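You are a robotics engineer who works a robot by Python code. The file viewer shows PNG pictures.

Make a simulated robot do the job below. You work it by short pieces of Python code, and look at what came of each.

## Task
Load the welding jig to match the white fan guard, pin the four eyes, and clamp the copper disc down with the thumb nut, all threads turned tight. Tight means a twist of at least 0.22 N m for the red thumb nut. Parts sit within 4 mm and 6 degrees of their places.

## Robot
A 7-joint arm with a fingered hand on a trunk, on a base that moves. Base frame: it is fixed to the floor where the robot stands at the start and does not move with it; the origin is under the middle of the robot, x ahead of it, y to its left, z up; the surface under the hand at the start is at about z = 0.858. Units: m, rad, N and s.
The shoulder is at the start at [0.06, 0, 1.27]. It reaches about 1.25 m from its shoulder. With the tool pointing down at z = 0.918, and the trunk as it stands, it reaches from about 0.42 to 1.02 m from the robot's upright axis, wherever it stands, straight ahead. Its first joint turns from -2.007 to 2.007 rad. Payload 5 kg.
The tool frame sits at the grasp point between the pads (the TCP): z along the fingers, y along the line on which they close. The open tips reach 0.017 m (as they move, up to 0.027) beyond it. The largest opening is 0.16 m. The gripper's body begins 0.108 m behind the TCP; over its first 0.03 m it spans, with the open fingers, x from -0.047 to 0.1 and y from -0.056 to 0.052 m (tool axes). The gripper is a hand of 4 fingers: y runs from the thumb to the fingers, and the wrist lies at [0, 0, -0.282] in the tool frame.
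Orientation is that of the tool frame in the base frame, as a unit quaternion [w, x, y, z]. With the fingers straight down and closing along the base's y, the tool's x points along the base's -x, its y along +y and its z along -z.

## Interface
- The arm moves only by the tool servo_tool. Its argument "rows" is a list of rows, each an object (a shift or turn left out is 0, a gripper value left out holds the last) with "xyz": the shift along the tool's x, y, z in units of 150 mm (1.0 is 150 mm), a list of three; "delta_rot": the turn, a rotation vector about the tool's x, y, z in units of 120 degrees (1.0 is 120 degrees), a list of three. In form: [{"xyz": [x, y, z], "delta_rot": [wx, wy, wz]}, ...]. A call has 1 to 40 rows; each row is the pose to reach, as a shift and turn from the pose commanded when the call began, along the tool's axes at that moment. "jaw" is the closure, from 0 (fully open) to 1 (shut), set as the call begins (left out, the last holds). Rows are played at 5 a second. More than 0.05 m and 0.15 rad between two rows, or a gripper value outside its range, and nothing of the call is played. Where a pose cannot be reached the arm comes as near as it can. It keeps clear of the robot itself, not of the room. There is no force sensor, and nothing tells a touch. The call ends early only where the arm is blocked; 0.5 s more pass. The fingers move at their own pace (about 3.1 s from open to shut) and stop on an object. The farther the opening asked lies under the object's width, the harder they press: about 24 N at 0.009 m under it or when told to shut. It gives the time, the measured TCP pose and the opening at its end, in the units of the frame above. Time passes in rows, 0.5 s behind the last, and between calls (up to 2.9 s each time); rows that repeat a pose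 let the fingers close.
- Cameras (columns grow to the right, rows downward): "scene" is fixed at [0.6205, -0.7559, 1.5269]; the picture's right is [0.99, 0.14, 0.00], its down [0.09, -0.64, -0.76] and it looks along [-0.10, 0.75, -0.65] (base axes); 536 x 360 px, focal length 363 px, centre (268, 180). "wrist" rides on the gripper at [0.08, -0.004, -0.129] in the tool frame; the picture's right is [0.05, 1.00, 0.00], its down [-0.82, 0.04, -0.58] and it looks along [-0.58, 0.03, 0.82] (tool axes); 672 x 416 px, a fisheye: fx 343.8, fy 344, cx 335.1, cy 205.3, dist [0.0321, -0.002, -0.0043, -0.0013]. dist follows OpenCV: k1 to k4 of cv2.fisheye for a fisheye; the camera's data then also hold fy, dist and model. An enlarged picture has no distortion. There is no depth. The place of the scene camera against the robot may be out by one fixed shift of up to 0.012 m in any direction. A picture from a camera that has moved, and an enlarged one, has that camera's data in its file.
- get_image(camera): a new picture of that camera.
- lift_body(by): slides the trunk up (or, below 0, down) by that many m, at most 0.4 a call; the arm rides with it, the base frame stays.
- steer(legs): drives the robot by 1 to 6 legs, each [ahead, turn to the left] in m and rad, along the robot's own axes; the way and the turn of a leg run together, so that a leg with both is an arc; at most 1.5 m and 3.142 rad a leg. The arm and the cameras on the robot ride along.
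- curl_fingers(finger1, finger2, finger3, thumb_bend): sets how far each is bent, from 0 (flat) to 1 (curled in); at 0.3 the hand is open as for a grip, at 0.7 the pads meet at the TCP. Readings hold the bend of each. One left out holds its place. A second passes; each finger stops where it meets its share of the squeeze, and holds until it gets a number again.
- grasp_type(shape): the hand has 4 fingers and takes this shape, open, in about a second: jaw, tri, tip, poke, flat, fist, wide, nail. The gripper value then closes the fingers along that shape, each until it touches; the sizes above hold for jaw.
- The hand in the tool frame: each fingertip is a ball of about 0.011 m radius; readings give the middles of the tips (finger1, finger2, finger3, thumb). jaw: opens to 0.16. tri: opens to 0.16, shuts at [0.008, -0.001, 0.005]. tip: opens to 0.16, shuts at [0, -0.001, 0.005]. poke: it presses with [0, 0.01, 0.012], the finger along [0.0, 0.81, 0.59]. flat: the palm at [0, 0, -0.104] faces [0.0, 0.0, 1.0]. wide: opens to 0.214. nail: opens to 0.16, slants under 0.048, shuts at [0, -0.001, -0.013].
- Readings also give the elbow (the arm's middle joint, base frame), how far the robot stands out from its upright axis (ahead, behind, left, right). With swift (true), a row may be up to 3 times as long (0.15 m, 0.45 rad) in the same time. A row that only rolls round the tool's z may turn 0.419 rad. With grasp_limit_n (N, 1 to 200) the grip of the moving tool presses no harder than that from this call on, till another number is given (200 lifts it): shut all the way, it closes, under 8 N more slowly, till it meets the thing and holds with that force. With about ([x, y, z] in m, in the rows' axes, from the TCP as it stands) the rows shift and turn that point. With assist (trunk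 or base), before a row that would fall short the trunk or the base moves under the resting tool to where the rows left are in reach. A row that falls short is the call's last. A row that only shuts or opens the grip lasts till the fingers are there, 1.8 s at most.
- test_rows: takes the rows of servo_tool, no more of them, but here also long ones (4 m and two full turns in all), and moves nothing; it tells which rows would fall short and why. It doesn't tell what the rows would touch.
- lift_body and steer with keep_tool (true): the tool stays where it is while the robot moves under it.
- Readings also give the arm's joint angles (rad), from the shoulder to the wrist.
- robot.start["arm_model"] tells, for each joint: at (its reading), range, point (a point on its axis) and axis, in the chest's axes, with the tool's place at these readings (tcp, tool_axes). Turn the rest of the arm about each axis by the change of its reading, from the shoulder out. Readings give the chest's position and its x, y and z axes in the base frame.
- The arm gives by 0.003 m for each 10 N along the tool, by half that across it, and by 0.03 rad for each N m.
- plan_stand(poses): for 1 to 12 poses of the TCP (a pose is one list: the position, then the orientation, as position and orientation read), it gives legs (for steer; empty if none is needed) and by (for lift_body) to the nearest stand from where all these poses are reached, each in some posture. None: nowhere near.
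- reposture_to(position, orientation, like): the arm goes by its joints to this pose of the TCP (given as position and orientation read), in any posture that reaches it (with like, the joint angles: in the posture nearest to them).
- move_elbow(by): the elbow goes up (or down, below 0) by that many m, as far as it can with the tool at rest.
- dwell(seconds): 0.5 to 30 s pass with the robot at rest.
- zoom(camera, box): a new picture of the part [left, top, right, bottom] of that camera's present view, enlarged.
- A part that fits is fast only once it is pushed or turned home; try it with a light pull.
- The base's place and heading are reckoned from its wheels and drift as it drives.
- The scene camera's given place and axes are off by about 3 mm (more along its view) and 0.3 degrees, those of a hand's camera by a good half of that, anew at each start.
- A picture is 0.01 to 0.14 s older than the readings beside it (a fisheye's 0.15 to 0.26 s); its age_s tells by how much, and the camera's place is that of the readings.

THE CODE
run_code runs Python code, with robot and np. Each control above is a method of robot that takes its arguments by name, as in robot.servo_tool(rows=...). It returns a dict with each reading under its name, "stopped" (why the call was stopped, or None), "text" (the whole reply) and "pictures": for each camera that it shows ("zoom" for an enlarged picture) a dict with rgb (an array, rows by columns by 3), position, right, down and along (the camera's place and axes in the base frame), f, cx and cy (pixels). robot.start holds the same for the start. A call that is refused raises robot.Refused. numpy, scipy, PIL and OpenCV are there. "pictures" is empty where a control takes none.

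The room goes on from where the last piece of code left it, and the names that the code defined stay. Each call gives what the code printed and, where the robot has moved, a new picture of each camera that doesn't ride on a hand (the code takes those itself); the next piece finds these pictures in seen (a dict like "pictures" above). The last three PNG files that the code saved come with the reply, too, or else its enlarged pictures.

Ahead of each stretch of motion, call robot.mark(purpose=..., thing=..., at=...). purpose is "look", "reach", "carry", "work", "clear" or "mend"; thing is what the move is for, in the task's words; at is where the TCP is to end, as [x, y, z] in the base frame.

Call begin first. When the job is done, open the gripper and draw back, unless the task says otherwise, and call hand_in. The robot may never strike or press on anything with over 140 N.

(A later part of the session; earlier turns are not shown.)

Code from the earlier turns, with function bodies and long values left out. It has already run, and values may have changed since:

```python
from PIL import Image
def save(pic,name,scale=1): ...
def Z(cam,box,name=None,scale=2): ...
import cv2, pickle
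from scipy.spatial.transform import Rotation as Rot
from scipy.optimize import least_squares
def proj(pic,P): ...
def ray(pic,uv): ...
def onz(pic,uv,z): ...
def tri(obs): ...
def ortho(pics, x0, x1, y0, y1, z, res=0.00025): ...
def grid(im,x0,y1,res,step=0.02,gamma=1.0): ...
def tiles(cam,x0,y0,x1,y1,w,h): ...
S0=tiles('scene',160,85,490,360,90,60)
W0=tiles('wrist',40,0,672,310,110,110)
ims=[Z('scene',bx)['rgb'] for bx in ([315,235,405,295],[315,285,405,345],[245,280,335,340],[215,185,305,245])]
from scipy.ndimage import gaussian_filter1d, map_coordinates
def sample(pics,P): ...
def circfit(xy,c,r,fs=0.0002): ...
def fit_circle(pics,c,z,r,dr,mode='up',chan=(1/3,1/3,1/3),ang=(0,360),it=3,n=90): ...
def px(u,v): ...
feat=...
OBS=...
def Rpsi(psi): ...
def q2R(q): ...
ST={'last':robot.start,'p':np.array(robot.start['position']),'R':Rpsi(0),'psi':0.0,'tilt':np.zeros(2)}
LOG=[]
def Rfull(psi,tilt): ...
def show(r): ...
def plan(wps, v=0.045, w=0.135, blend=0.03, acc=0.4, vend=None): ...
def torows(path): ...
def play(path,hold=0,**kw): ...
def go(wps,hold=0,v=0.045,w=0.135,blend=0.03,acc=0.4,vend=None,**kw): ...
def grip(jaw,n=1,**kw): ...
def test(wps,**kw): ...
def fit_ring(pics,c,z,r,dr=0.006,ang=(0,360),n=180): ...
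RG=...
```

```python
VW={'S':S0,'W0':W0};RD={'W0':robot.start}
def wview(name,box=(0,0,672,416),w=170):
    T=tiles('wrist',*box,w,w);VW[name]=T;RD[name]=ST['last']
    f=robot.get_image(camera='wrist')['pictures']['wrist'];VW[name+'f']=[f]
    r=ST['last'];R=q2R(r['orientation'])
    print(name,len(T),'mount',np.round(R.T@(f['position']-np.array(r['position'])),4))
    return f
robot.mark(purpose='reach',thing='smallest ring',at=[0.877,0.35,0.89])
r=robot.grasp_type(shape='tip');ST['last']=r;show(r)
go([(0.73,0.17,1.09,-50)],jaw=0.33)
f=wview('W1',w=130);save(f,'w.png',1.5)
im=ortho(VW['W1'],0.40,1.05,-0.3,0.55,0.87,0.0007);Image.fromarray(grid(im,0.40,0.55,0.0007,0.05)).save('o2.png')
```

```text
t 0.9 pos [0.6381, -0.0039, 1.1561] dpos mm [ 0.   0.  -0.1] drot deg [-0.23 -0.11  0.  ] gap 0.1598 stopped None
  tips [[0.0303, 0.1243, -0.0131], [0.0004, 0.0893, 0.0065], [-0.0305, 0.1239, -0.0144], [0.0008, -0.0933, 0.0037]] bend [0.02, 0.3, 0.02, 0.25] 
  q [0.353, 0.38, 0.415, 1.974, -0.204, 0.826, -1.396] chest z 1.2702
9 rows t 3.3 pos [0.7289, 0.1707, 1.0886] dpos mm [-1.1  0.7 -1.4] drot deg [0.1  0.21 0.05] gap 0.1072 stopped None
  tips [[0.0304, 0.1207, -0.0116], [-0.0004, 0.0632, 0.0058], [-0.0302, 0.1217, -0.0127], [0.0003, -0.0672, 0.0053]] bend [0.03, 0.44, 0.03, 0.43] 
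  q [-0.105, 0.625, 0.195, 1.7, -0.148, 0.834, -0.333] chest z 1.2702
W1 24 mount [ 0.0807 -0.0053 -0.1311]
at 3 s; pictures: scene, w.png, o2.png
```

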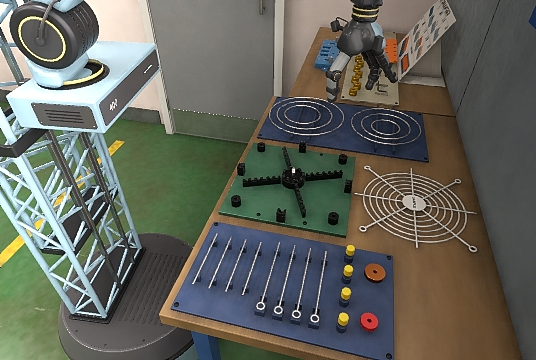

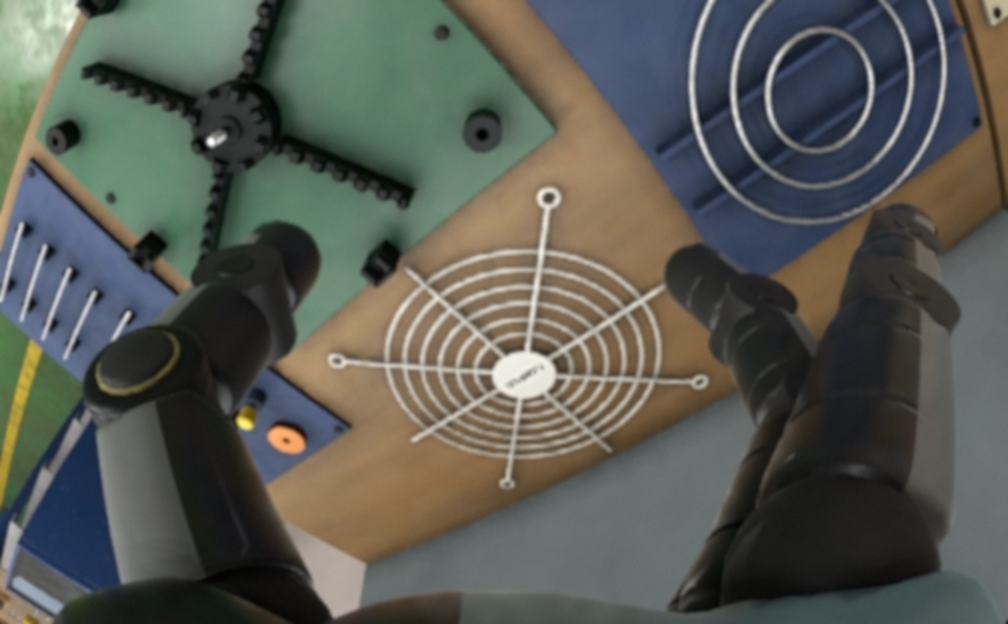

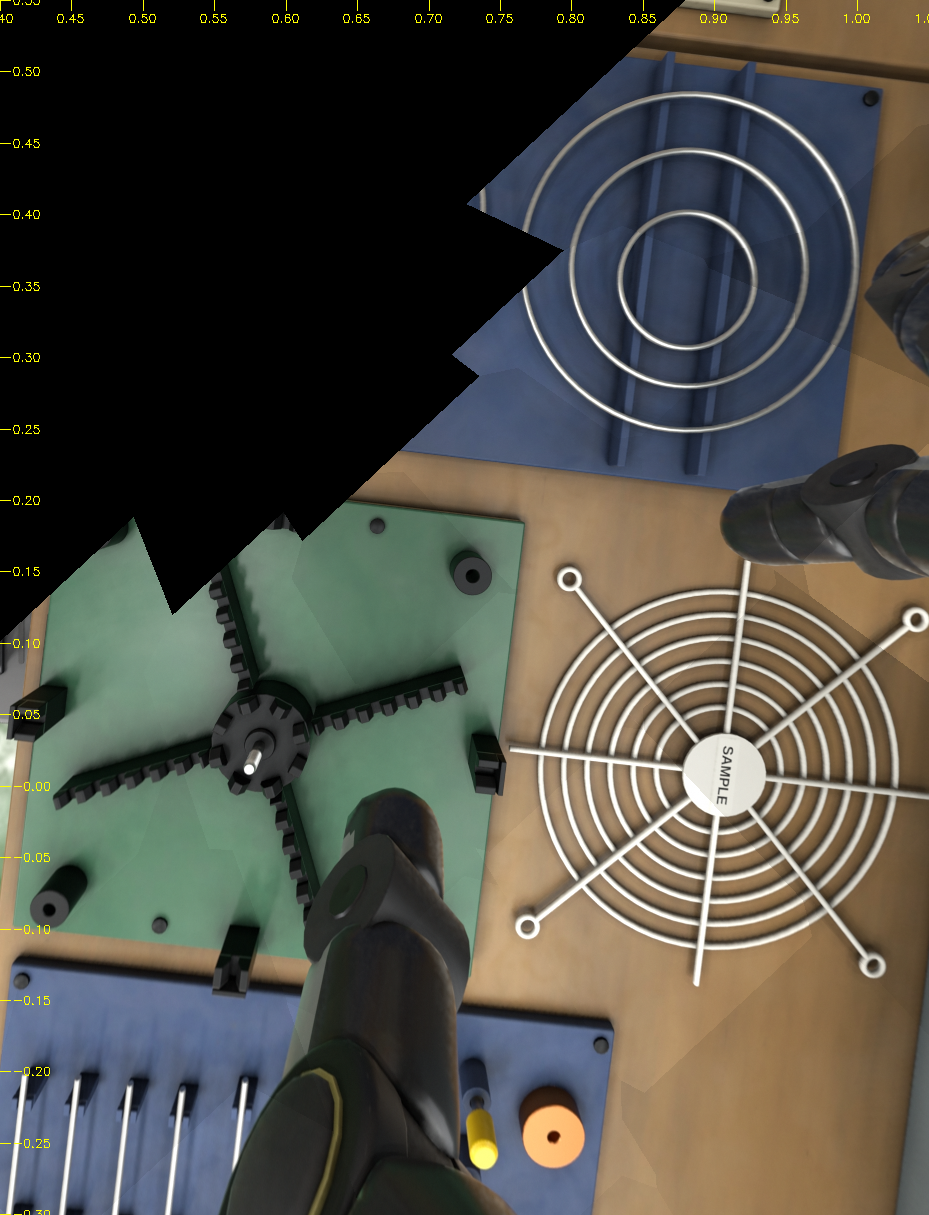

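```python
g=robot.get_image(camera='wrist');print(g.keys());print(g['text'])
print([ (t['position'],t['along']) for t in VW['W1'][::8]],g['pictures']['wrist']['position'])
def px1(u,v): return (0.40+u*0.0007,0.55-v*0.0007)
f1={'sA':((377,526),0.0055,'up'),'sE':((601,1045),0.0055,'up'),'e1':((569,579),0.009,'down'),'e2':((527,926),0.009,'down'),'e3':((873,965),0.009,'down'),'e4':((916,619),0.009,'down'),'pNE':((472,576),0.0045,'up'),'pSW':((49,910),0.0045,'up'),'sG':((160,925),0.0055,'up'),'sH':((22,981),0.0055,'up'),'disc':((553,1137),0.0215,'down')}
for k,(w,r,m) in f1.items():
    b=fit_circle(VW['W1'],px1(*w),0.87,r,0.002,m);print(k,np.round(b[0],4),round(b[1],4),round(b[3],2));OBS.append((k,'W1',b[0]))
for k,(w,r,m) in {'pSW':((59,752),0.0045,'up'),'sG':((157,824),0.0055,'up'),'sH':((18,890),0.0055,'up'),'disc':((550,1016),0.0045,'up'),'pNW':((101,390),0.0045,'up')}.items():
    b=fit_circle(S0,px(*w),0.87,r,0.002,m);print(k,np.round(b[0],4),round(b[1],4),round(b[3],2));OBS.append((k,'S',b[0]))
for k,c,r in [(1,px1(687,280),0.0475),(3,px1(689,268),0.082),(5,px1(690,262),0.117)]:
    a=fit_ring(VW['W1'],c,0.87,r);print(k,np.round(a[0],4),np.round(a[1:5],4));OBS.append(('R%d'%k,'W1',a[0]))
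for k,(c,r) in RG.items():
    a=fit_ring(S0,c,0.87,r);OBS.append(('R%d'%k,'S',a[0]))
for k,c,r in [(2,px(278,70),0.064),(4,px(288,70),0.099),(6,px(298,72),0.133)]:
    a=fit_ring(W0,c,0.87,r);print(k,np.round(a[0],4),np.round(a[1:5],4));OBS.append(('R%d'%k,'W0',a[0]))
```

```text
dict_keys(['stopped', 'text', 'taken', 'pictures'])
taken
[(array([0.6735, 0.229 , 1.22  ]), array([ 0.3901, -0.4193, -0.8197])), (array([0.6735, 0.229 , 1.22  ]), array([ 0.3901, -0.4193, -0.8197])), (array([0.6735, 0.229 , 1.22  ]), array([ 0.3901, -0.4193, -0.8197]))] [0.6735 0.229  1.22  ]
sA [0.6638 0.182  0.87  ] 0.0054 1.0
sE [ 0.8204 -0.1814  0.87  ] 0.0058 0.81
e1 [0.7983 0.145  0.87  ] 0.0086 0.94
e2 [ 0.769  -0.0985  0.87  ] 0.0085 0.83
e3 [ 1.0108 -0.1256  0.87  ] 0.0088 0.78
e4 [1.0413 0.1165 0.87  ] 0.0088 0.76
pNE [0.7306 0.147  0.87  ] 0.005 1.0
pSW [ 0.4341 -0.0867  0.87  ] 0.0044 0.97
sG [ 0.5114 -0.0974  0.87  ] 0.0058 0.83
sH [ 0.4148 -0.1364  0.87  ] 0.0058 0.83
disc [ 0.7873 -0.2456  0.87  ] 0.0216 0.86
pSW [ 0.4416 -0.0764  0.87  ] 0.0043 0.93
sG [ 0.51   -0.1266  0.87  ] 0.0058 0.81
sH [ 0.4126 -0.1729  0.87  ] 0.0057 0.81
disc [ 0.7852 -0.2616  0.87  ] 0.0045 0.87
pNW [0.4709 0.1769 0.87  ] 0.0042 0.99
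1 [0.8806 0.3541 0.87  ] [4.72e-02 1.00e-04 1.75e+02 4.80e-03]
3 [0.8816 0.3625 0.87  ] [8.21e-02 2.00e-04 1.61e+02 4.70e-03]
5 [0.882  0.3667 0.87  ] [1.172e-01 3.000e-04 1.410e+02 4.700e-03]
2 [0.5943 0.4012 0.87  ] [6.40e-02 0.00e+00 1.37e+02 5.20e-03]
4 [0.6014 0.4003 0.87  ] [9.85e-02 1.00e-04 1.39e+02 5.20e-03]
6 [0.6084 0.3995 0.87  ] [1.33e-01 1.00e-04 1.09e+02 5.20e-03]
at 3 s; pictures: none, as the robot has not moved
```

```python
from scipy.sparse import lil_matrix
GROUPS=[['sA','sB','sG'],['sC','sD'],['sE','sF','sH'],['e1','e2','e3','e4'],['E1','E2','E3','E4'],['pNE','pSE','pSW','pNW'],['R1','R2','R3','R4','R5','R6']]
TOOLR={'W0':Rpsi(0),'W1':Rpsi(-50)}
CAL={}
def camcor(name,x,m):
    # returns rotation (base frame) and shift to be applied to the given camera
    if name.startswith('S'): return Rot.from_rotvec(x[3:]).as_matrix(),x[:3]
    T=TOOLR[name];return Rot.from_rotvec(x[3:]+T@m[3:]).as_matrix(),x[:3]+T@m[:3]
def BA(sp=0.0006,sr=0.0012,verbose=True):
    views=sorted({v for _,v,_ in OBS});names=sorted({k for k,_,_ in OBS})
    P0=np.array([np.mean([p for k,v,p in OBS if k==n],0) for n in names])
    nv=len(views)
    vi=np.array([views.index(v) for _,v,_ in OBS]);ni=np.array([names.index(k) for k,_,_ in OBS])
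    C0=np.array([VW[v][0]['position'] for v in views])
    D0=np.array([p for _,_,p in OBS])-C0[vi];D0/=np.linalg.norm(D0,axis=1)[:,None]
    def f(x):
        m=x[:6];xv=x[6:6+6*nv].reshape(nv,6);P=x[6+6*nv:].reshape(-1,3)
        cc=[camcor(v,xv[i],m) for i,v in enumerate(views)]
        Rs=np.array([c[0] for c in cc]);Cs=C0+np.array([c[1] for c in cc])
        D=np.einsum('nij,nj->ni',Rs[vi],D0)
        out=[(np.cross(P[ni]-Cs[vi],D)/0.00025).ravel(),m[:3]/0.0017,m[3:]/0.003]
        for i,v in enumerate(views):
            out+= [xv[i,:3]/0.008,xv[i,3:]/0.005] if v=='S' else [xv[i,:3]/sp,xv[i,3:]/sr]
        for g in GROUPS:
            z=np.array([P[names.index(n),2] for n in g if n in names]);out.append((z-z.mean())/0.0001)
        out.append((P[:,2]-P0[:,2])/0.1)
        return np.concatenate(out)
    s=least_squares(f,np.r_[np.zeros(6+6*nv),P0.ravel()],loss='soft_l1',f_scale=2.0,x_scale=0.001)
    x=s.x;m=x[:6];xv=x[6:6+6*nv].reshape(nv,6);P=x[6+6*nv:].reshape(-1,3)
    cov=np.linalg.inv(s.jac.T@s.jac);sd=np.sqrt(np.diag(cov))
    CAL['m']=m
    for i,v in enumerate(views): CAL[v]=camcor(v,xv[i],m)
    PT={n:P[i] for i,n in enumerate(names)}
    if verbose:
        print('mount',np.round(m[:3]*1e3,2),np.round(np.degrees(m[3:]),3),'sd',np.round(sd[:3]*1e3,2))
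        for i,v in enumerate(views): print(v,np.round(xv[i,:3]*1e3,2),np.round(np.degrees(xv[i,3:]),3))
        e=np.linalg.norm(f(x)[:3*len(OBS)].reshape(-1,3),axis=1)*0.25
        print('res mm median',np.round(np.median(e),2),[(OBS[i][0],OBS[i][1],round(e[i],2)) for i in np.argsort(-e)[:5]])
        for i,n in enumerate(names): print(n,np.round(P[i],4),np.round(sd[6+6*nv+3*i:][:3]*1e3,1))
    return PT
def cor(pics,name):
    if name in CAL: Rc,t=CAL[name]
    else: Rc,t=camcor(name,np.zeros(6),CAL['m'])
    return [dict(p,position=p['position']+t,right=Rc@p['right'],down=Rc@p['down'],along=Rc@p['along']) for p in pics]
def V(name): return cor(VW[name],name)
PT=BA()
```

```text
mount [-0.51  2.48  0.24] [-0.134 -0.247 -0.119] sd [1.49 1.25 1.67]
S [5.97 3.25 5.49] [ 0.356 -0.061 -0.076]
W0 [-0.28  0.22  0.39] [ 0.038  0.116 -0.104]
W1 [ 0.24 -0.24 -0.43] [-0.157 -0.073  0.148]
res mm median 0.1 [('R2', 'S', np.float64(0.34)), ('R2', 'W0', np.float64(0.33)), ('e4', 'S', np.float64(0.31)), ('sE', 'W0', np.float64(0.2)), ('e1', 'S', np.float64(0.19))]
E1 [ 0.5604 -0.3669  0.8774] [1.8 2.4 2.7]
E2 [ 0.5963 -0.371   0.8774] [1.7 2.4 2.7]
E3 [ 0.6321 -0.3752  0.8774] [1.7 2.4 2.7]
E4 [ 0.6679 -0.3793  0.8774] [1.6 2.4 2.7]
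R1 [0.8801 0.3519 0.8771] [1.6 2.2 2.8]
R2 [0.5945 0.3995 0.8771] [1.8 2.5 2.8]
R3 [0.881  0.3601 0.8771] [1.6 2.3 2.8]
R4 [0.602  0.3988 0.8771] [1.8 2.5 2.8]
R5 [0.8815 0.3642 0.8771] [1.6 2.3 2.8]
R6 [0.6089 0.3981 0.8771] [1.7 2.5 2.8]
disc [ 0.7946 -0.2481  0.8704] [1.3 1.7 2.8]
e1 [0.8081 0.1417 0.8574] [1.2 1.3 2.8]
e2 [ 0.779  -0.1118  0.8574] [1.1 1.2 2.8]
e3 [ 1.0324 -0.1407  0.8574] [1.9 1.4 2.8]
e4 [1.0618 0.113  0.8575] [2.  1.4 2.8]
nut [ 0.7725 -0.3678  0.8748] [1.5 2.3 2.7]
pNE [0.7329 0.1502 0.8848] [1.2 1.3 2.7]
pNW [0.4796 0.1791 0.8848] [2.  1.8 2.7]
pSE [ 0.7039 -0.1031  0.8848] [1.2 1.3 2.7]
pSW [ 0.4506 -0.0744  0.8848] [2.  1.5 2.7]
sA [0.6685 0.1806 0.8641] [1.3 1.5 2.8]
sB [ 0.6344 -0.1179  0.864 ] [1.3 1.3 2.8]
sC [0.4621 0.2693 0.8602] [2.1 2.  2.8]
sD [0.9898 0.2096 0.8602] [1.8 1.7 2.8]
sE [ 0.8322 -0.1961  0.8599] [1.3 1.5 2.8]
sF [ 0.806  -0.425   0.8599] [1.6 2.5 2.8]
sG [ 0.5149 -0.1043  0.864 ] [1.8 1.5 2.8]
sH [ 0.414  -0.1483  0.8599] [2.2 1.7 2.8]
at 3 s; pictures: none, as the robot has not moved
```

```python
def wview(name,box=(0,0,672,416),w=130):
    T=tiles('wrist',*box,w,w);VW[name]=T;RD[name]=ST['last'];TOOLR[name]=ST['R'].copy()
    f=robot.get_image(camera='wrist')['pictures']['wrist'];VW[name+'f']=[f]
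    r=ST['last'];R=q2R(r['orientation'])
    print(name,len(T),'mount vs reading',np.round(R.T@(f['position']-np.array(r['position'])),4),'vs cmd',np.round(ST['R'].T@(f['position']-ST['p']),4))
    return f
def omap(name,x0,x1,y0,y1,z,fn,res=None,gamma=1.0,step=0.02):
    res=res or max(x1-x0,y1-y0)/1100
    im=ortho(V(name) if isinstance(name,str) else name,x0,x1,y0,y1,z,res);Image.fromarray(grid(im,x0,y1,res,step,gamma)).save(fn);return im
go([(0.881,0.351,0.945,-96.5)],hold=1,jaw=0.345)
f=wview('W2');save(f,'w.png',1.5)
omap('W2',0.5,1.1,-0.1,0.5,0.875,'o2.png',step=0.05)
z=Z('scene',[340,60,440,160],'z1.png',1.5)
```

```text
9 rows t 5.8 pos [0.8801, 0.3512, 0.9437] dpos mm [-0.9  0.2 -1.3] drot deg [0.   0.   0.15] gap 0.1046 stopped None
  tips [[0.0294, 0.1242, -0.0141], [-0.0004, 0.0632, 0.0058], [-0.0302, 0.1256, -0.0149], [-0.0005, -0.0656, 0.0039]] bend [0.02, 0.44, 0.01, 0.44] 
  q [-0.41, 1.166, -0.014, 0.948, 0.016, 1.028, 0.511] chest z 1.2702
W2 24 mount vs reading [ 0.0802 -0.004  -0.1292] vs cmd [ 0.0803 -0.0047 -0.1279]
at 6 s; pictures: scene, w.png, o2.png, z1.png
```

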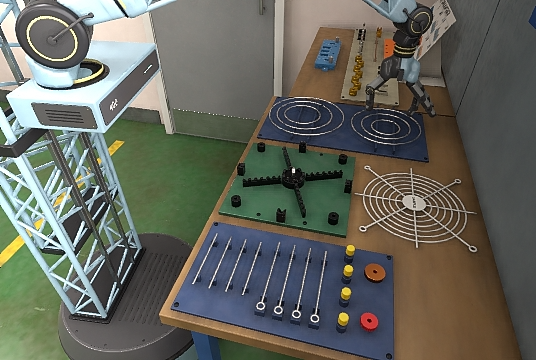

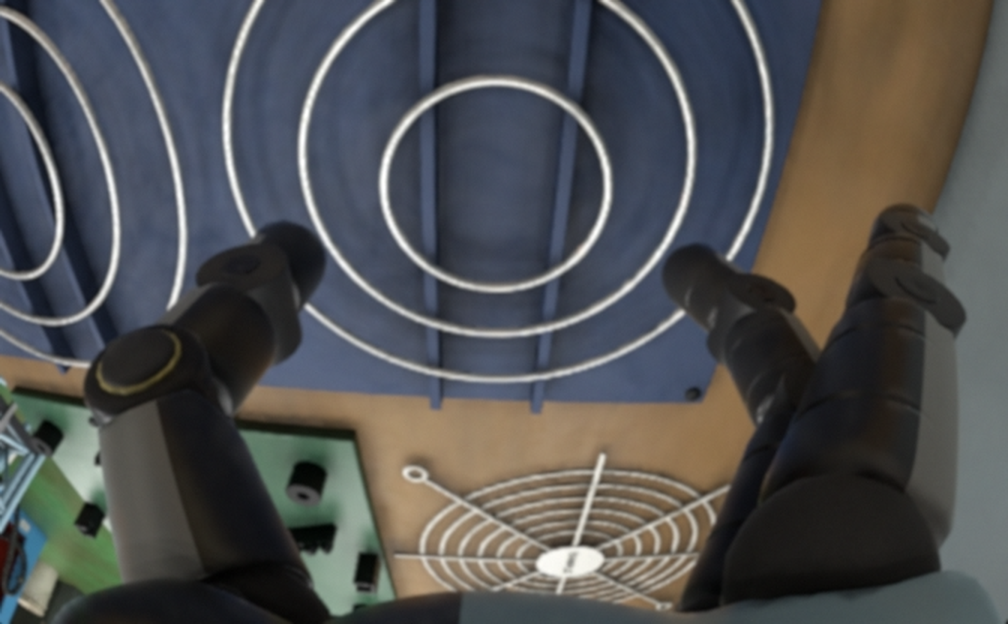

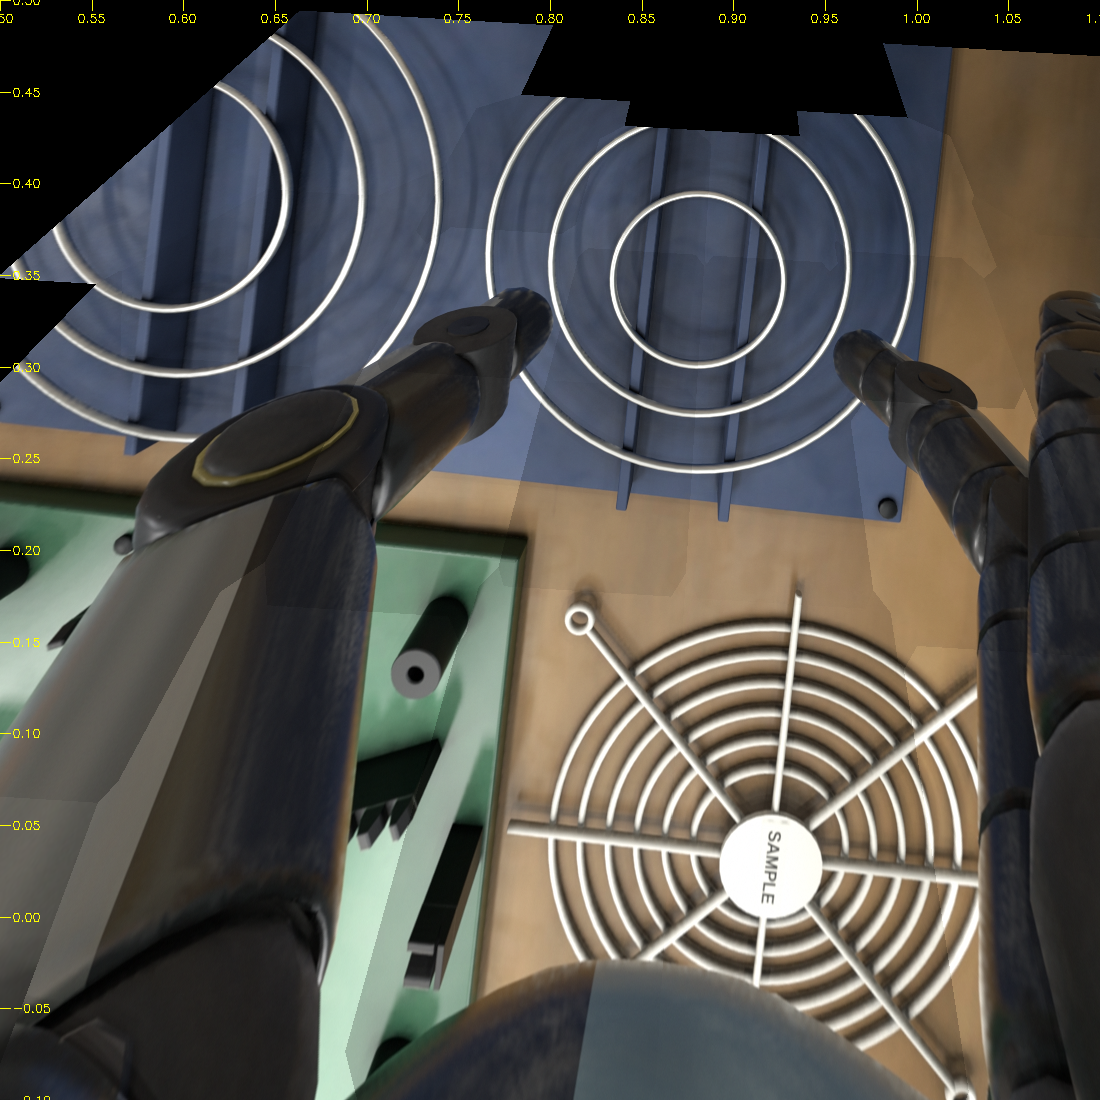

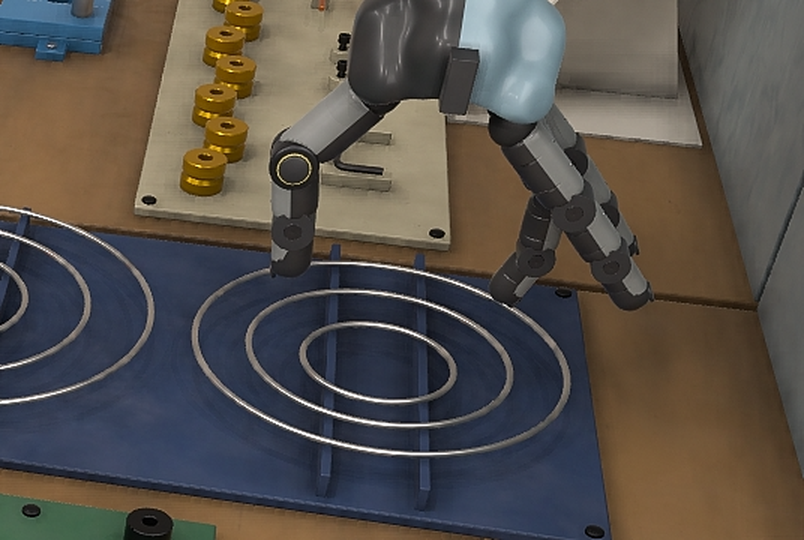

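```python
def auto_obs(name,keys,minfr=0.6):
    pics=V(name);raw=VW[name]
    Rc,t=CAL[name] if name in CAL else camcor(name,np.zeros(6),CAL['m'])
    for k in keys:
        P=PT[k]
        if k[0]=='R':
            a=fit_ring(pics,P,P[2],RR[int(k[1])],0.008)
            if a is None: print(k,'none');continue
            print(k,np.round(a[0],4),np.round(a[1:5],4));good=a[3]>30
        else:
            r,m=FR[k[0]] if k not in FR else FR[k]
            a=fit_circle(pics,P,P[2],r,0.0035,m,it=4)
            if a is None: print(k,'none');continue
            print(k,np.round(a[0],4),round(a[1],4),round(a[3],2),'d mm',np.round((a[0]-P)[:2]*1e3,1));good=a[3]>minfr and abs(a[1]-r)<0.001
        if good:
            OBS[:]=[o for o in OBS if not(o[0]==k and o[1]==name)]
            OBS.append((k,name,raw[0]['position']+Rc.T@(a[0]-pics[0]['position'])))
FR={'s':(0.0057,'up'),'e':(0.009,'down'),'E':(0.0087,'down'),'p':(0.0045,'up'),'nut':(0.0043,'up'),'disc':(0.0215,'down')}
RR={1:0.0465,2:0.063,3:0.080,4:0.097,5:0.114,6:0.131}
auto_obs('W2',['R1','R3','R5','R2','R4','R6','sD','e1'])
b=fit_circle(V('W2'),(0.7265,0.1325),0.875,0.0048,0.002,'up');print(b)
def add_obs(k,name,P):
    Rc,t=CAL[name] if name in CAL else camcor(name,np.zeros(6),CAL['m'])
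    OBS[:]=[o for o in OBS if not(o[0]==k and o[1]==name)]
    c=VW[name][0]['position'];OBS.append((k,name,c+Rc.T@(P-c-t)))
add_obs('pNE','W2',b[0])
PT=BA()
z=Z('scene',[355,70,445,130],'z1.png',2.5)
ims=[Z('wrist',bx)['rgb'] for bx in ([115,125,235,245],[425,135,545,255])]
Image.fromarray((255*(np.hstack(ims)/255.)**0.6).astype(np.uint8)).save('z2.png')
```

```text
R1 [0.8805 0.3486 0.8771] [4.62e-02 2.00e-04 1.73e+02 5.00e-03]
R3 [0.8815 0.3566 0.8771] [8.04e-02 1.00e-04 1.44e+02 4.40e-03]
R5 [0.8819 0.3605 0.8771] [1.146e-01 1.000e-04 1.130e+02 4.600e-03]
R2 [0.5951 0.396  0.8771] [6.34e-02 2.00e-04 8.30e+01 5.40e-03]
R4 [0.6021 0.3952 0.8771] [9.74e-02 1.00e-04 8.10e+01 5.40e-03]
R6 [0.6072 0.3945 0.8771] [1.331e-01 1.000e-04 4.800e+01 4.900e-03]
sD [0.9912 0.2075 0.8602] 0.006 0.83 d mm [ 1.4 -2.1]
e1 [0.8093 0.1376 0.8574] 0.0085 0.94 d mm [ 1.2 -4.1]
(array([0.72626133, 0.13193172, 0.875     ]), np.float64(0.00475814628831537), np.float64(0.00010983843747801878), np.float64(0.8333333333333334))
mount [-1.14  1.22  0.2 ] [-0.12  -0.248 -0.043] sd [1.19 0.99 1.66]
S [6.12 4.73 4.27] [ 0.369 -0.036 -0.077]
W0 [-0.48  0.3   0.47] [ 0.05   0.155 -0.038]
W1 [ 0.69 -0.7  -0.73] [-0.21  -0.084  0.19 ]
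W2 [-0.19  0.3   0.16] [ 0.001  0.01  -0.079]
res mm median 0.1 [('R6', 'W2', np.float64(0.77)), ('R2', 'S', np.float64(0.47)), ('R2', 'W2', np.float64(0.32)), ('e4', 'S', np.float64(0.25)), ('R2', 'W0', np.float64(0.25))]
E1 [ 0.5605 -0.3668  0.8789] [1.6 1.8 2.1]
E2 [ 0.5962 -0.3709  0.8789] [1.6 1.7 2.1]
E3 [ 0.6319 -0.3751  0.8789] [1.5 1.7 2.1]
E4 [ 0.6676 -0.3792  0.8789] [1.4 1.7 2.1]
R1 [0.8789 0.349  0.8787] [0.9 1.1 2. ]
R2 [0.5947 0.3968 0.8787] [1.4 1.5 2. ]
R3 [0.8798 0.357  0.8787] [0.9 1.2 2. ]
R4 [0.602  0.396  0.8787] [1.4 1.5 2. ]
R5 [0.8802 0.361  0.8787] [0.9 1.2 2. ]
R6 [0.6088 0.3954 0.8787] [1.4 1.5 2. ]
disc [ 0.7938 -0.2485  0.8719] [1.1 1.3 2.1]
e1 [0.8073 0.1398 0.859 ] [0.7 0.8 2.1]
e2 [ 0.7783 -0.1127  0.859 ] [0.9 0.9 2.1]
e3 [ 1.0306 -0.1415  0.859 ] [1.  1.  2.1]
e4 [1.0599 0.1112 0.859 ] [0.9 0.8 2.1]
nut [ 0.7718 -0.3678  0.8763] [1.3 1.6 2.1]
pNE [0.7326 0.1485 0.8861] [0.9 0.8 2. ]
pNW [0.4801 0.1775 0.8861] [1.5 1.4 2. ]
pSE [ 0.7036 -0.104   0.8861] [1. 1. 2.]
pSW [ 0.4511 -0.0752  0.8861] [1.6 1.3 2. ]
sA [0.6683 0.1788 0.8655] [1.  1.  2.1]
sB [ 0.6342 -0.1187  0.8655] [1.2 1.1 2.1]
sC [0.4625 0.2676 0.8613] [1.6 1.4 2.1]
sD [0.9886 0.2079 0.8613] [0.8 0.9 2.1]
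sE [ 0.8313 -0.1966  0.8614] [0.9 1.1 2.1]
sF [ 0.8051 -0.4247  0.8614] [1.4 1.8 2.1]
sG [ 0.5152 -0.1051  0.8655] [1.5 1.2 2.1]
sH [ 0.4147 -0.1488  0.8614] [1.8 1.5 2.1]
at 6 s; pictures: z1.png, z2.png
```

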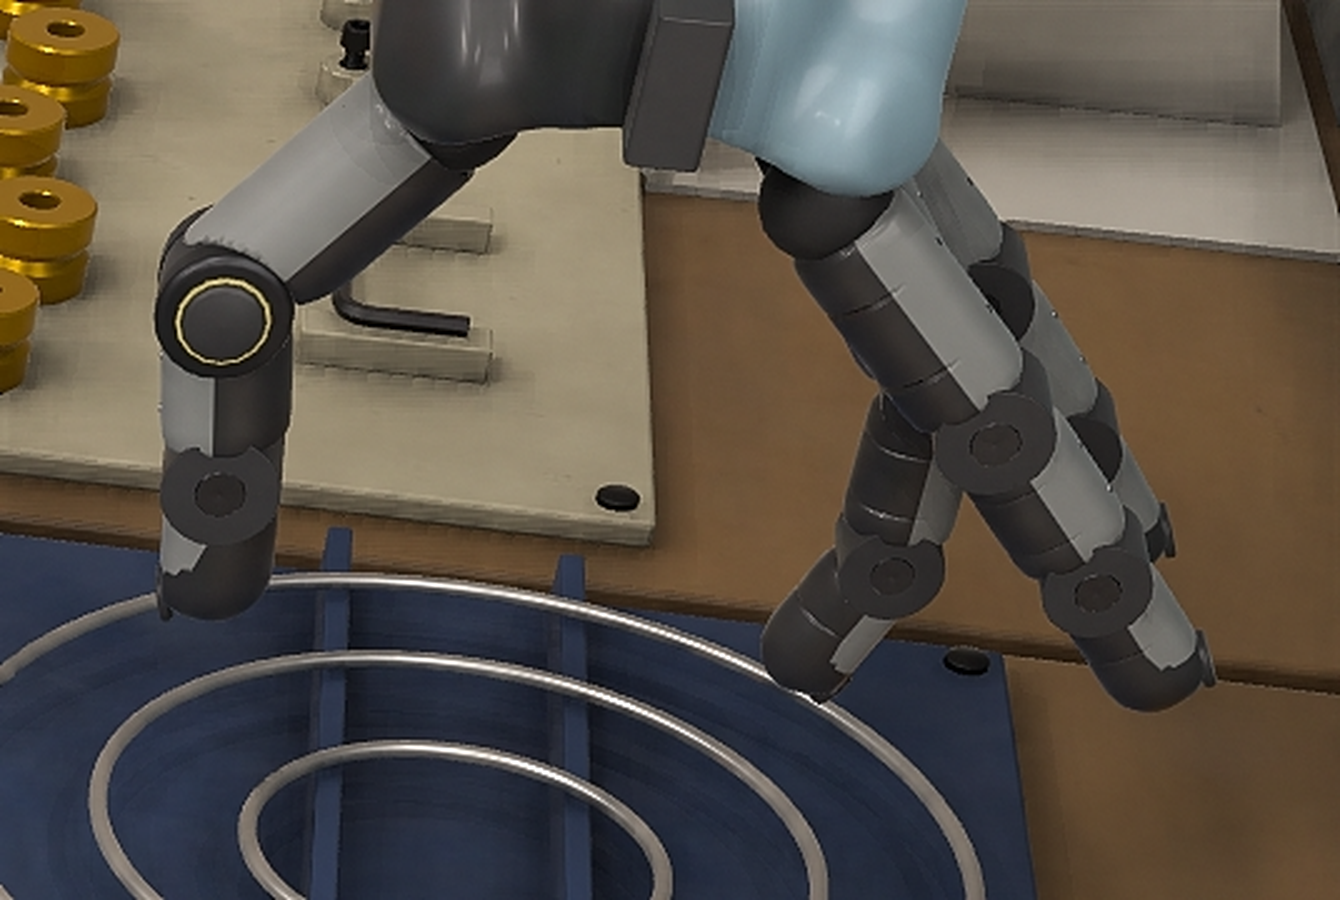

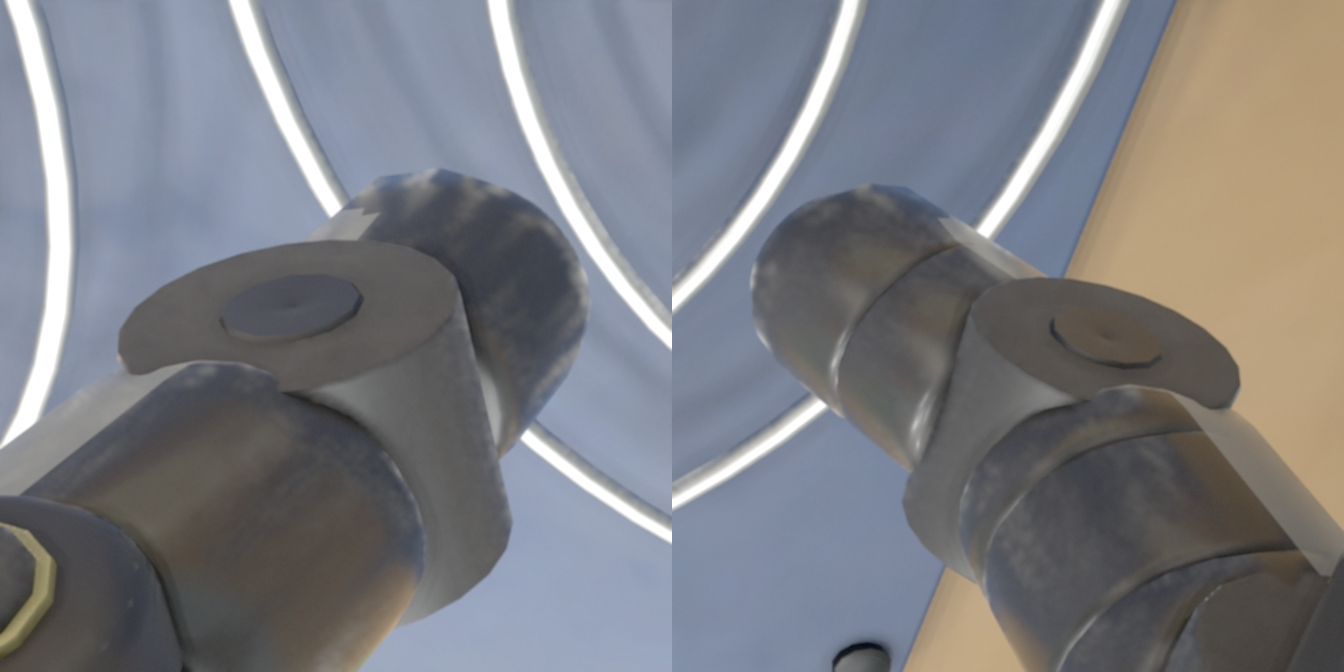

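```python
def ball_outline(pic,C,r,n=60):
    d=C-pic['position'];L=np.linalg.norm(d);d/=L;u=np.cross(d,[0.3,0.1,1]);u/=np.linalg.norm(u);v=np.cross(d,u)
    a=np.linspace(0,2*np.pi,n);rr=r*np.sqrt(1-(r/L)**2)
    return C-d*r*r/L+rr*(np.cos(a)[:,None]*u+np.sin(a)[:,None]*v)
def circle3(c,r,n=120,R=np.eye(3)):
    a=np.linspace(0,2*np.pi,n);return np.asarray(c)+r*(np.cos(a)[:,None]*R[:,0]+np.sin(a)[:,None]*R[:,1])
def overlay(pic,curves,scale=1,gamma=0.7,col=(255,0,0),dots=True):
    im=(255*(pic['rgb']/255.)**gamma).astype(np.uint8)
    im=np.ascontiguousarray(cv2.resize(im,None,fx=scale,fy=scale,interpolation=cv2.INTER_CUBIC))
    for c in curves:
        uv=(proj(pic,np.atleast_2d(c))+0.5)*scale-0.5
        for u in uv:
            if abs(u).max()<5000: cv2.circle(im,(int(round(u[0]*16)),int(round(u[1]*16))),16,col,-1,cv2.LINE_AA,4)
    return im
def tipsW(r=None):
    r=r or ST['last'];return np.array(r['position'])+np.array(r['fingertips'])@q2R(r['orientation']).T
TR=[0.011,0.011,0.011,0.013]
T=tipsW()
ims=[]
for bx in ([145,135,235,225],[425,135,515,225]):
    p=cor([Z('wrist',bx)],'W2')[0];ims.append(overlay(p,[ball_outline(p,T[i],TR[i]) for i in range(4)]))
Image.fromarray(np.hstack(ims)).save('z2.png')
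p=cor([Z('scene',[360,80,445,125])],'S')[0]
Image.fromarray(overlay(p,[ball_outline(p,T[i],TR[i]) for i in range(4)],3)).save('z1.png')
```

```text
at 6 s; pictures: z2.png, z1.png
```

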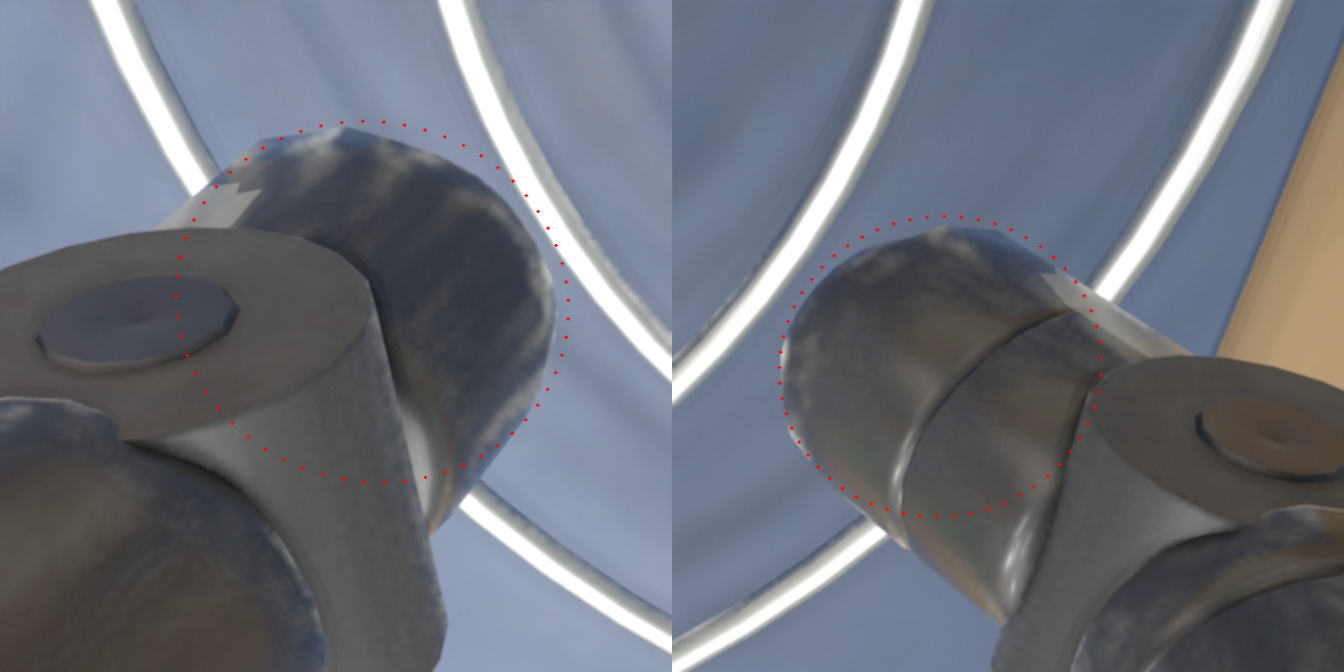

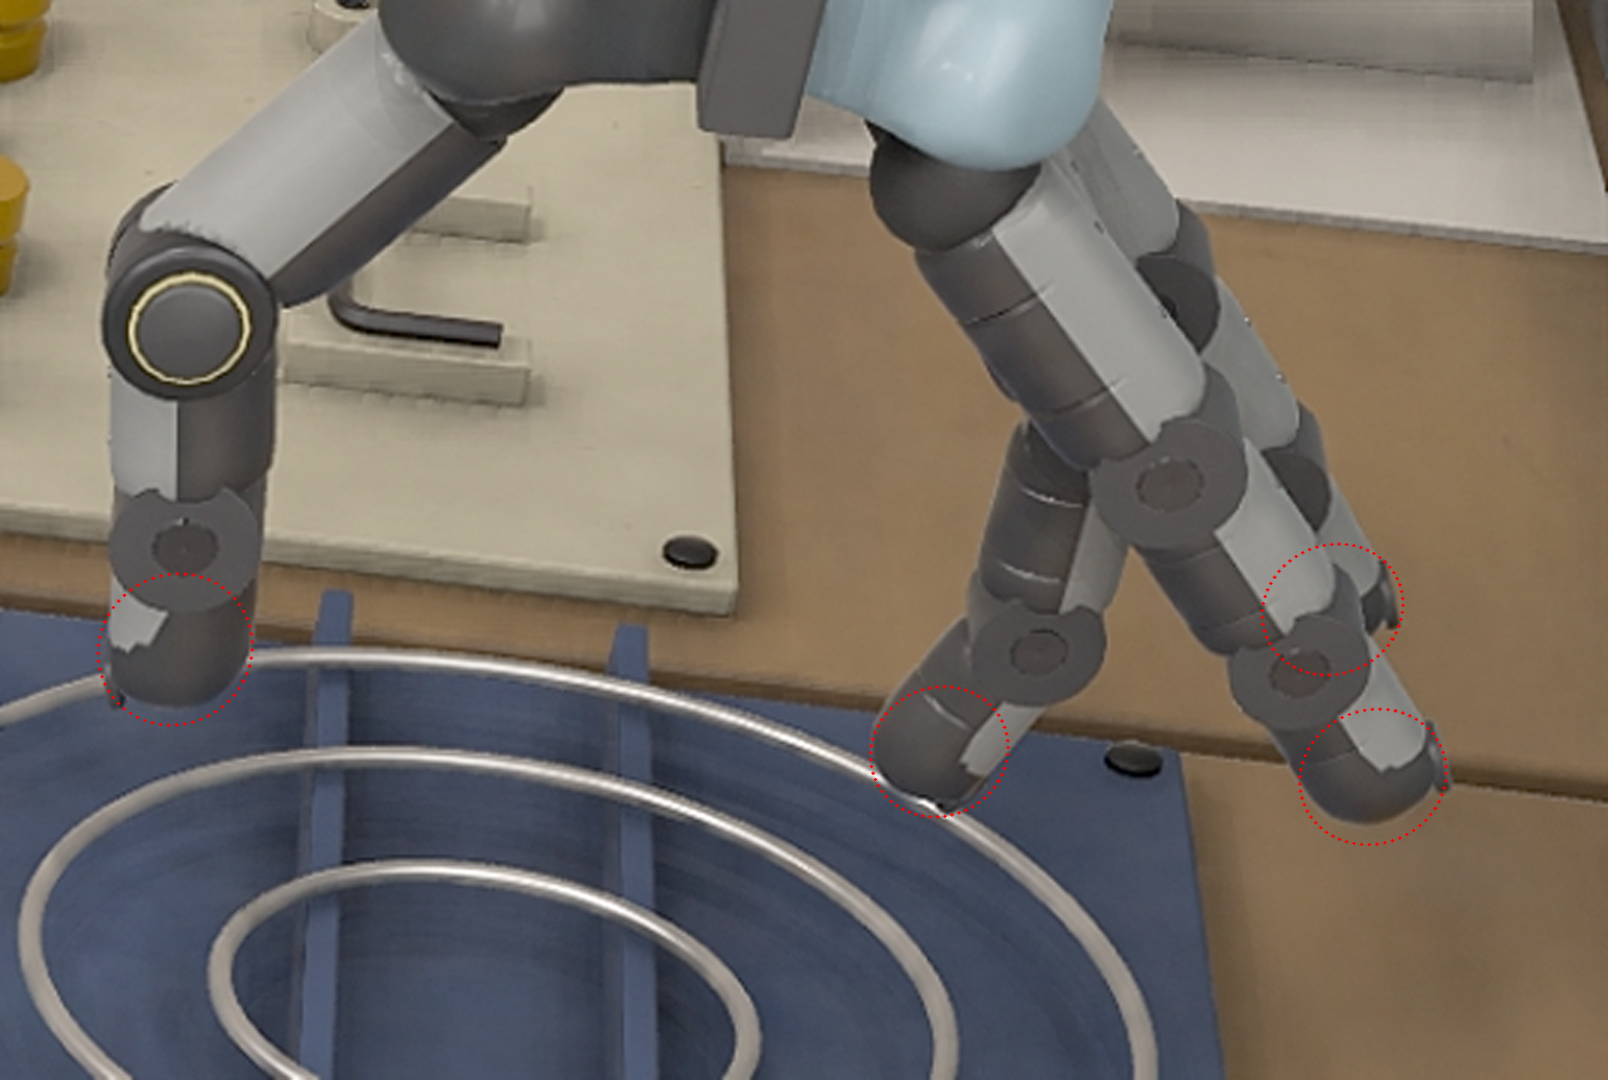

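```python
PRIOR={}
def BA(sp=0.0007,sr=0.0016,verbose=True,only=None):
    views=sorted({v for _,v,_ in OBS});names=sorted({k for k,_,_ in OBS})
    P0=np.array([PT[n] if n in PT else np.mean([p for k,v,p in OBS if k==n],0) for n in names])
    nv=len(views)
    vi=np.array([views.index(v) for _,v,_ in OBS]);ni=np.array([names.index(k) for k,_,_ in OBS])
    C0=np.array([VW[v][0]['position'] for v in views])
    D0=np.array([p for _,_,p in OBS])-C0[vi];D0/=np.linalg.norm(D0,axis=1)[:,None]
    sg=np.array([0.0005 if k[0]=='T' else 0.00025 for k,_,_ in OBS])[:,None]
    gi=[[names.index(n) for n in g if n in names] for g in GROUPS];gi=[g for g in gi if len(g)>1]
    def f(x):
        m=x[:6];xv=x[6:6+6*nv].reshape(nv,6);P=x[6+6*nv:].reshape(-1,3)
        cc=[camcor(v,xv[i],m) for i,v in enumerate(views)]
        Rs=np.array([c[0] for c in cc]);Cs=C0+np.array([c[1] for c in cc])
        D=np.einsum('nij,nj->ni',Rs[vi],D0)
        out=[(np.cross(P[ni]-Cs[vi],D)/sg).ravel(),m[:3]/0.0017,m[3:]/0.003]
        for i,v in enumerate(views):
            out+= [xv[i,:3]/0.008,xv[i,3:]/0.005] if v=='S' else [xv[i,:3]/sp,xv[i,3:]/sr]
        for g in gi: out.append((P[g,2]-P[g,2].mean())/0.0001)
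        for n,(p,s_) in PRIOR.items(): out.append((P[names.index(n)]-p)/s_)
        out.append((P[:,2]-P0[:,2])/0.1)
        return np.concatenate(out)
    s=least_squares(f,np.r_[np.zeros(6+6*nv),P0.ravel()],loss='soft_l1',f_scale=2.0,x_scale=0.001)
    x=s.x;m=x[:6];xv=x[6:6+6*nv].reshape(nv,6);P=x[6+6*nv:].reshape(-1,3)
    cov=np.linalg.inv(s.jac.T@s.jac);sd=np.sqrt(np.diag(cov))
    CAL['m']=m
    for i,v in enumerate(views): CAL[v]=camcor(v,xv[i],m)
    out=dict(PT);out.update({n:P[i] for i,n in enumerate(names)})
    if verbose:
        print('mount',np.round(m[:3]*1e3,2),np.round(np.degrees(m[3:]),3),'sd',np.round(sd[:3]*1e3,2))
        for i,v in enumerate(views): print(v,np.round(xv[i,:3]*1e3,2),np.round(np.degrees(xv[i,3:]),3))
        e=np.linalg.norm(f(x)[:3*len(OBS)].reshape(-1,3)*sg,axis=1)*1e3
        print('res mm median',np.round(np.median(e),2),[(OBS[i][0],OBS[i][1],float(round(e[i],2))) for i in np.argsort(-e)[:5]])
        for i,n in enumerate(names):
            if only is None or n in only: print(n,np.round(P[i],4),np.round(sd[6+6*nv+3*i:][:3]*1e3,1))
    return out
OBS[:]=[o for o in OBS if (o[0],o[1]) not in [('R6','W2'),('R2','S')]]
T=tipsW()
for nm,i,uv in [('Tt',3,(180,636)),('Tf',1,(937,745)),('T3',2,(1366,758))]:
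    add_obs(nm,'S',p['position']+ray(p,(np.array(uv)+0.5)/3-0.5)*1.2);PRIOR[nm]=(T[i],0.001);PT[nm]=T[i]
pw=V('W2')[0]
add_obs('Tt','W2',T[3]-pw['right']*0.00035);add_obs('Tf','W2',T[1]-pw['right']*0.0003+pw['down']*0.0003)
PT=BA()
for k in (1,3,5):
    for v in ('W2','W1'):
        a=fit_ring(V(v),PT['R%d'%k],PT['R1'][2],RR[k]);print(k,v,np.round(a[0],4),np.round(a[1:5],4))
```

```text
mount [-1.29  1.18  1.39] [-0.106 -0.214 -0.012] sd [0.84 0.79 0.9 ]
S [5.77 3.36 3.54] [ 0.356 -0.022 -0.102]
W0 [-0.62  0.03  0.55] [ 0.037  0.155 -0.048]
W1 [ 0.67 -0.74 -1.02] [-0.258 -0.112  0.187]
W2 [0.14 0.11 0.1 ] [ 0.004 -0.016 -0.09 ]
res mm median 0.07 [('T3', 'S', 0.32), ('e4', 'S', 0.24), ('e1', 'W1', 0.24), ('e1', 'W2', 0.21), ('R5', 'W1', 0.2)]
E1 [ 0.5601 -0.3678  0.8773] [1.5 1.6 0.9]
E2 [ 0.5958 -0.372   0.8773] [1.4 1.6 0.9]
E3 [ 0.6315 -0.3762  0.8774] [1.4 1.6 0.9]
E4 [ 0.6673 -0.3803  0.8774] [1.4 1.6 0.9]
R1 [0.8791 0.3486 0.8769] [0.6 0.7 0.7]
R2 [0.595  0.3968 0.8769] [1.  1.  0.7]
R3 [0.8801 0.3566 0.8769] [0.6 0.7 0.7]
R4 [0.602  0.3959 0.8769] [1.  1.  0.7]
R5 [0.8805 0.3606 0.8769] [0.6 0.7 0.7]
R6 [0.609  0.3951 0.8769] [0.9 1.  0.7]
T3 [1.0004 0.3073 0.9593] [0.7 1.  0.8]
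Tf [0.9426 0.3433 0.9374] [0.6 0.7 0.7]
Tt [0.8156 0.3589 0.9401] [0.6 0.7 0.7]
disc [ 0.7937 -0.2496  0.8703] [1.1 1.2 0.9]
e1 [0.8074 0.1393 0.8572] [0.6 0.6 0.8]
e2 [ 0.7782 -0.1135  0.8572] [0.9 0.9 0.8]
e3 [ 1.0308 -0.1425  0.8572] [1.  1.  0.8]
e4 [1.0602 0.1105 0.8572] [0.7 0.7 0.8]
nut [ 0.7716 -0.3689  0.8747] [1.3 1.5 0.9]
pNE [0.7326 0.148  0.8844] [0.7 0.7 0.8]
pNW [0.4798 0.1772 0.8844] [1.2 1.1 0.8]
pSE [ 0.7035 -0.1048  0.8844] [0.9 1.  0.8]
pSW [ 0.4507 -0.0758  0.8844] [1.3 1.2 0.8]
sA [0.6683 0.1783 0.8638] [0.7 0.7 0.8]
sB [ 0.634  -0.1195  0.8638] [1.  1.1 0.8]
sC [0.4622 0.2675 0.8596] [1.2 1.1 0.8]
sD [0.9889 0.2072 0.8595] [0.6 0.6 0.8]
sE [ 0.8312 -0.1976  0.8597] [1.  1.1 0.9]
sF [ 0.805  -0.426   0.8597] [1.4 1.6 0.9]
sG [ 0.5148 -0.1058  0.8638] [1.2 1.2 0.8]
sH [ 0.4142 -0.1495  0.8597] [1.5 1.4 0.9]
1 W2 [0.879  0.3487 0.8769] [4.60e-02 2.00e-04 1.75e+02 4.90e-03]
1 W1 [0.8793 0.3485 0.8769] [4.60e-02 1.00e-04 1.79e+02 4.70e-03]
3 W2 [0.88   0.3566 0.8769] [8.00e-02 1.00e-04 1.45e+02 4.40e-03]
3 W1 [0.8802 0.3565 0.8769] [8.01e-02 1.00e-04 1.66e+02 4.60e-03]
5 W2 [0.8805 0.3605 0.8769] [1.14e-01 1.00e-04 1.15e+02 4.60e-03]
5 W1 [0.8807 0.3606 0.8769] [1.141e-01 1.000e-04 1.510e+02 4.600e-03]
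at 6 s; pictures: none, as the robot has not moved
```

```python
RR={k:0.029+0.017*k for k in range(1,7)}
go([(0.8800,0.3485,0.915,-96.5),(0.8800,0.3485,0.884,-96.5)],v=0.014,jaw=1-0.0992/0.16)
f=wview('W3',box=(100,30,580,400),w=130);save(f,'w.png',1.5)
for k in (1,3,5):
    a=fit_ring(V('W3'),PT['R%d'%k],PT['R1'][2],RR[k]);print(k,np.round(a[0],4),np.round(a[1:5],4))
print(tipsW())
z=Z('scene',[350,95,430,150],'z1.png',2.5)
```

```text
6 rows t 7.3 pos [0.8805, 0.3488, 0.884] dpos mm [0.5 0.3 0. ] drot deg [ 0.    0.   -0.01] gap 0.0985 stopped None
  tips [[0.0301, 0.1241, -0.015], [0.0005, 0.0601, 0.0059], [-0.0299, 0.1219, -0.0127], [0.0001, -0.0616, 0.004]] bend [0.02, 0.45, 0.03, 0.46] 
  q [-0.408, 1.241, -0.014, 0.93, 0.016, 0.97, 0.508] chest z 1.2702
W3 16 mount vs reading [ 0.0812 -0.0058 -0.1297] vs cmd [ 0.0815 -0.0054 -0.1297]
1 [0.878  0.3511 0.8769] [4.53e-02 3.00e-04 1.72e+02 4.80e-03]
3 [0.8791 0.3589 0.8769] [7.89e-02 1.00e-04 1.15e+02 4.70e-03]
5 [0.8795 0.3628 0.8769] [1.124e-01 1.000e-04 9.200e+01 5.100e-03]
[[1.00720567 0.36469005 0.899     ]
 [0.94027186 0.34250839 0.8781    ]
 [0.99824264 0.30532251 0.8967    ]
 [0.81930551 0.3558572  0.88      ]]
at 7 s; pictures: scene, w.png, z1.png
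```

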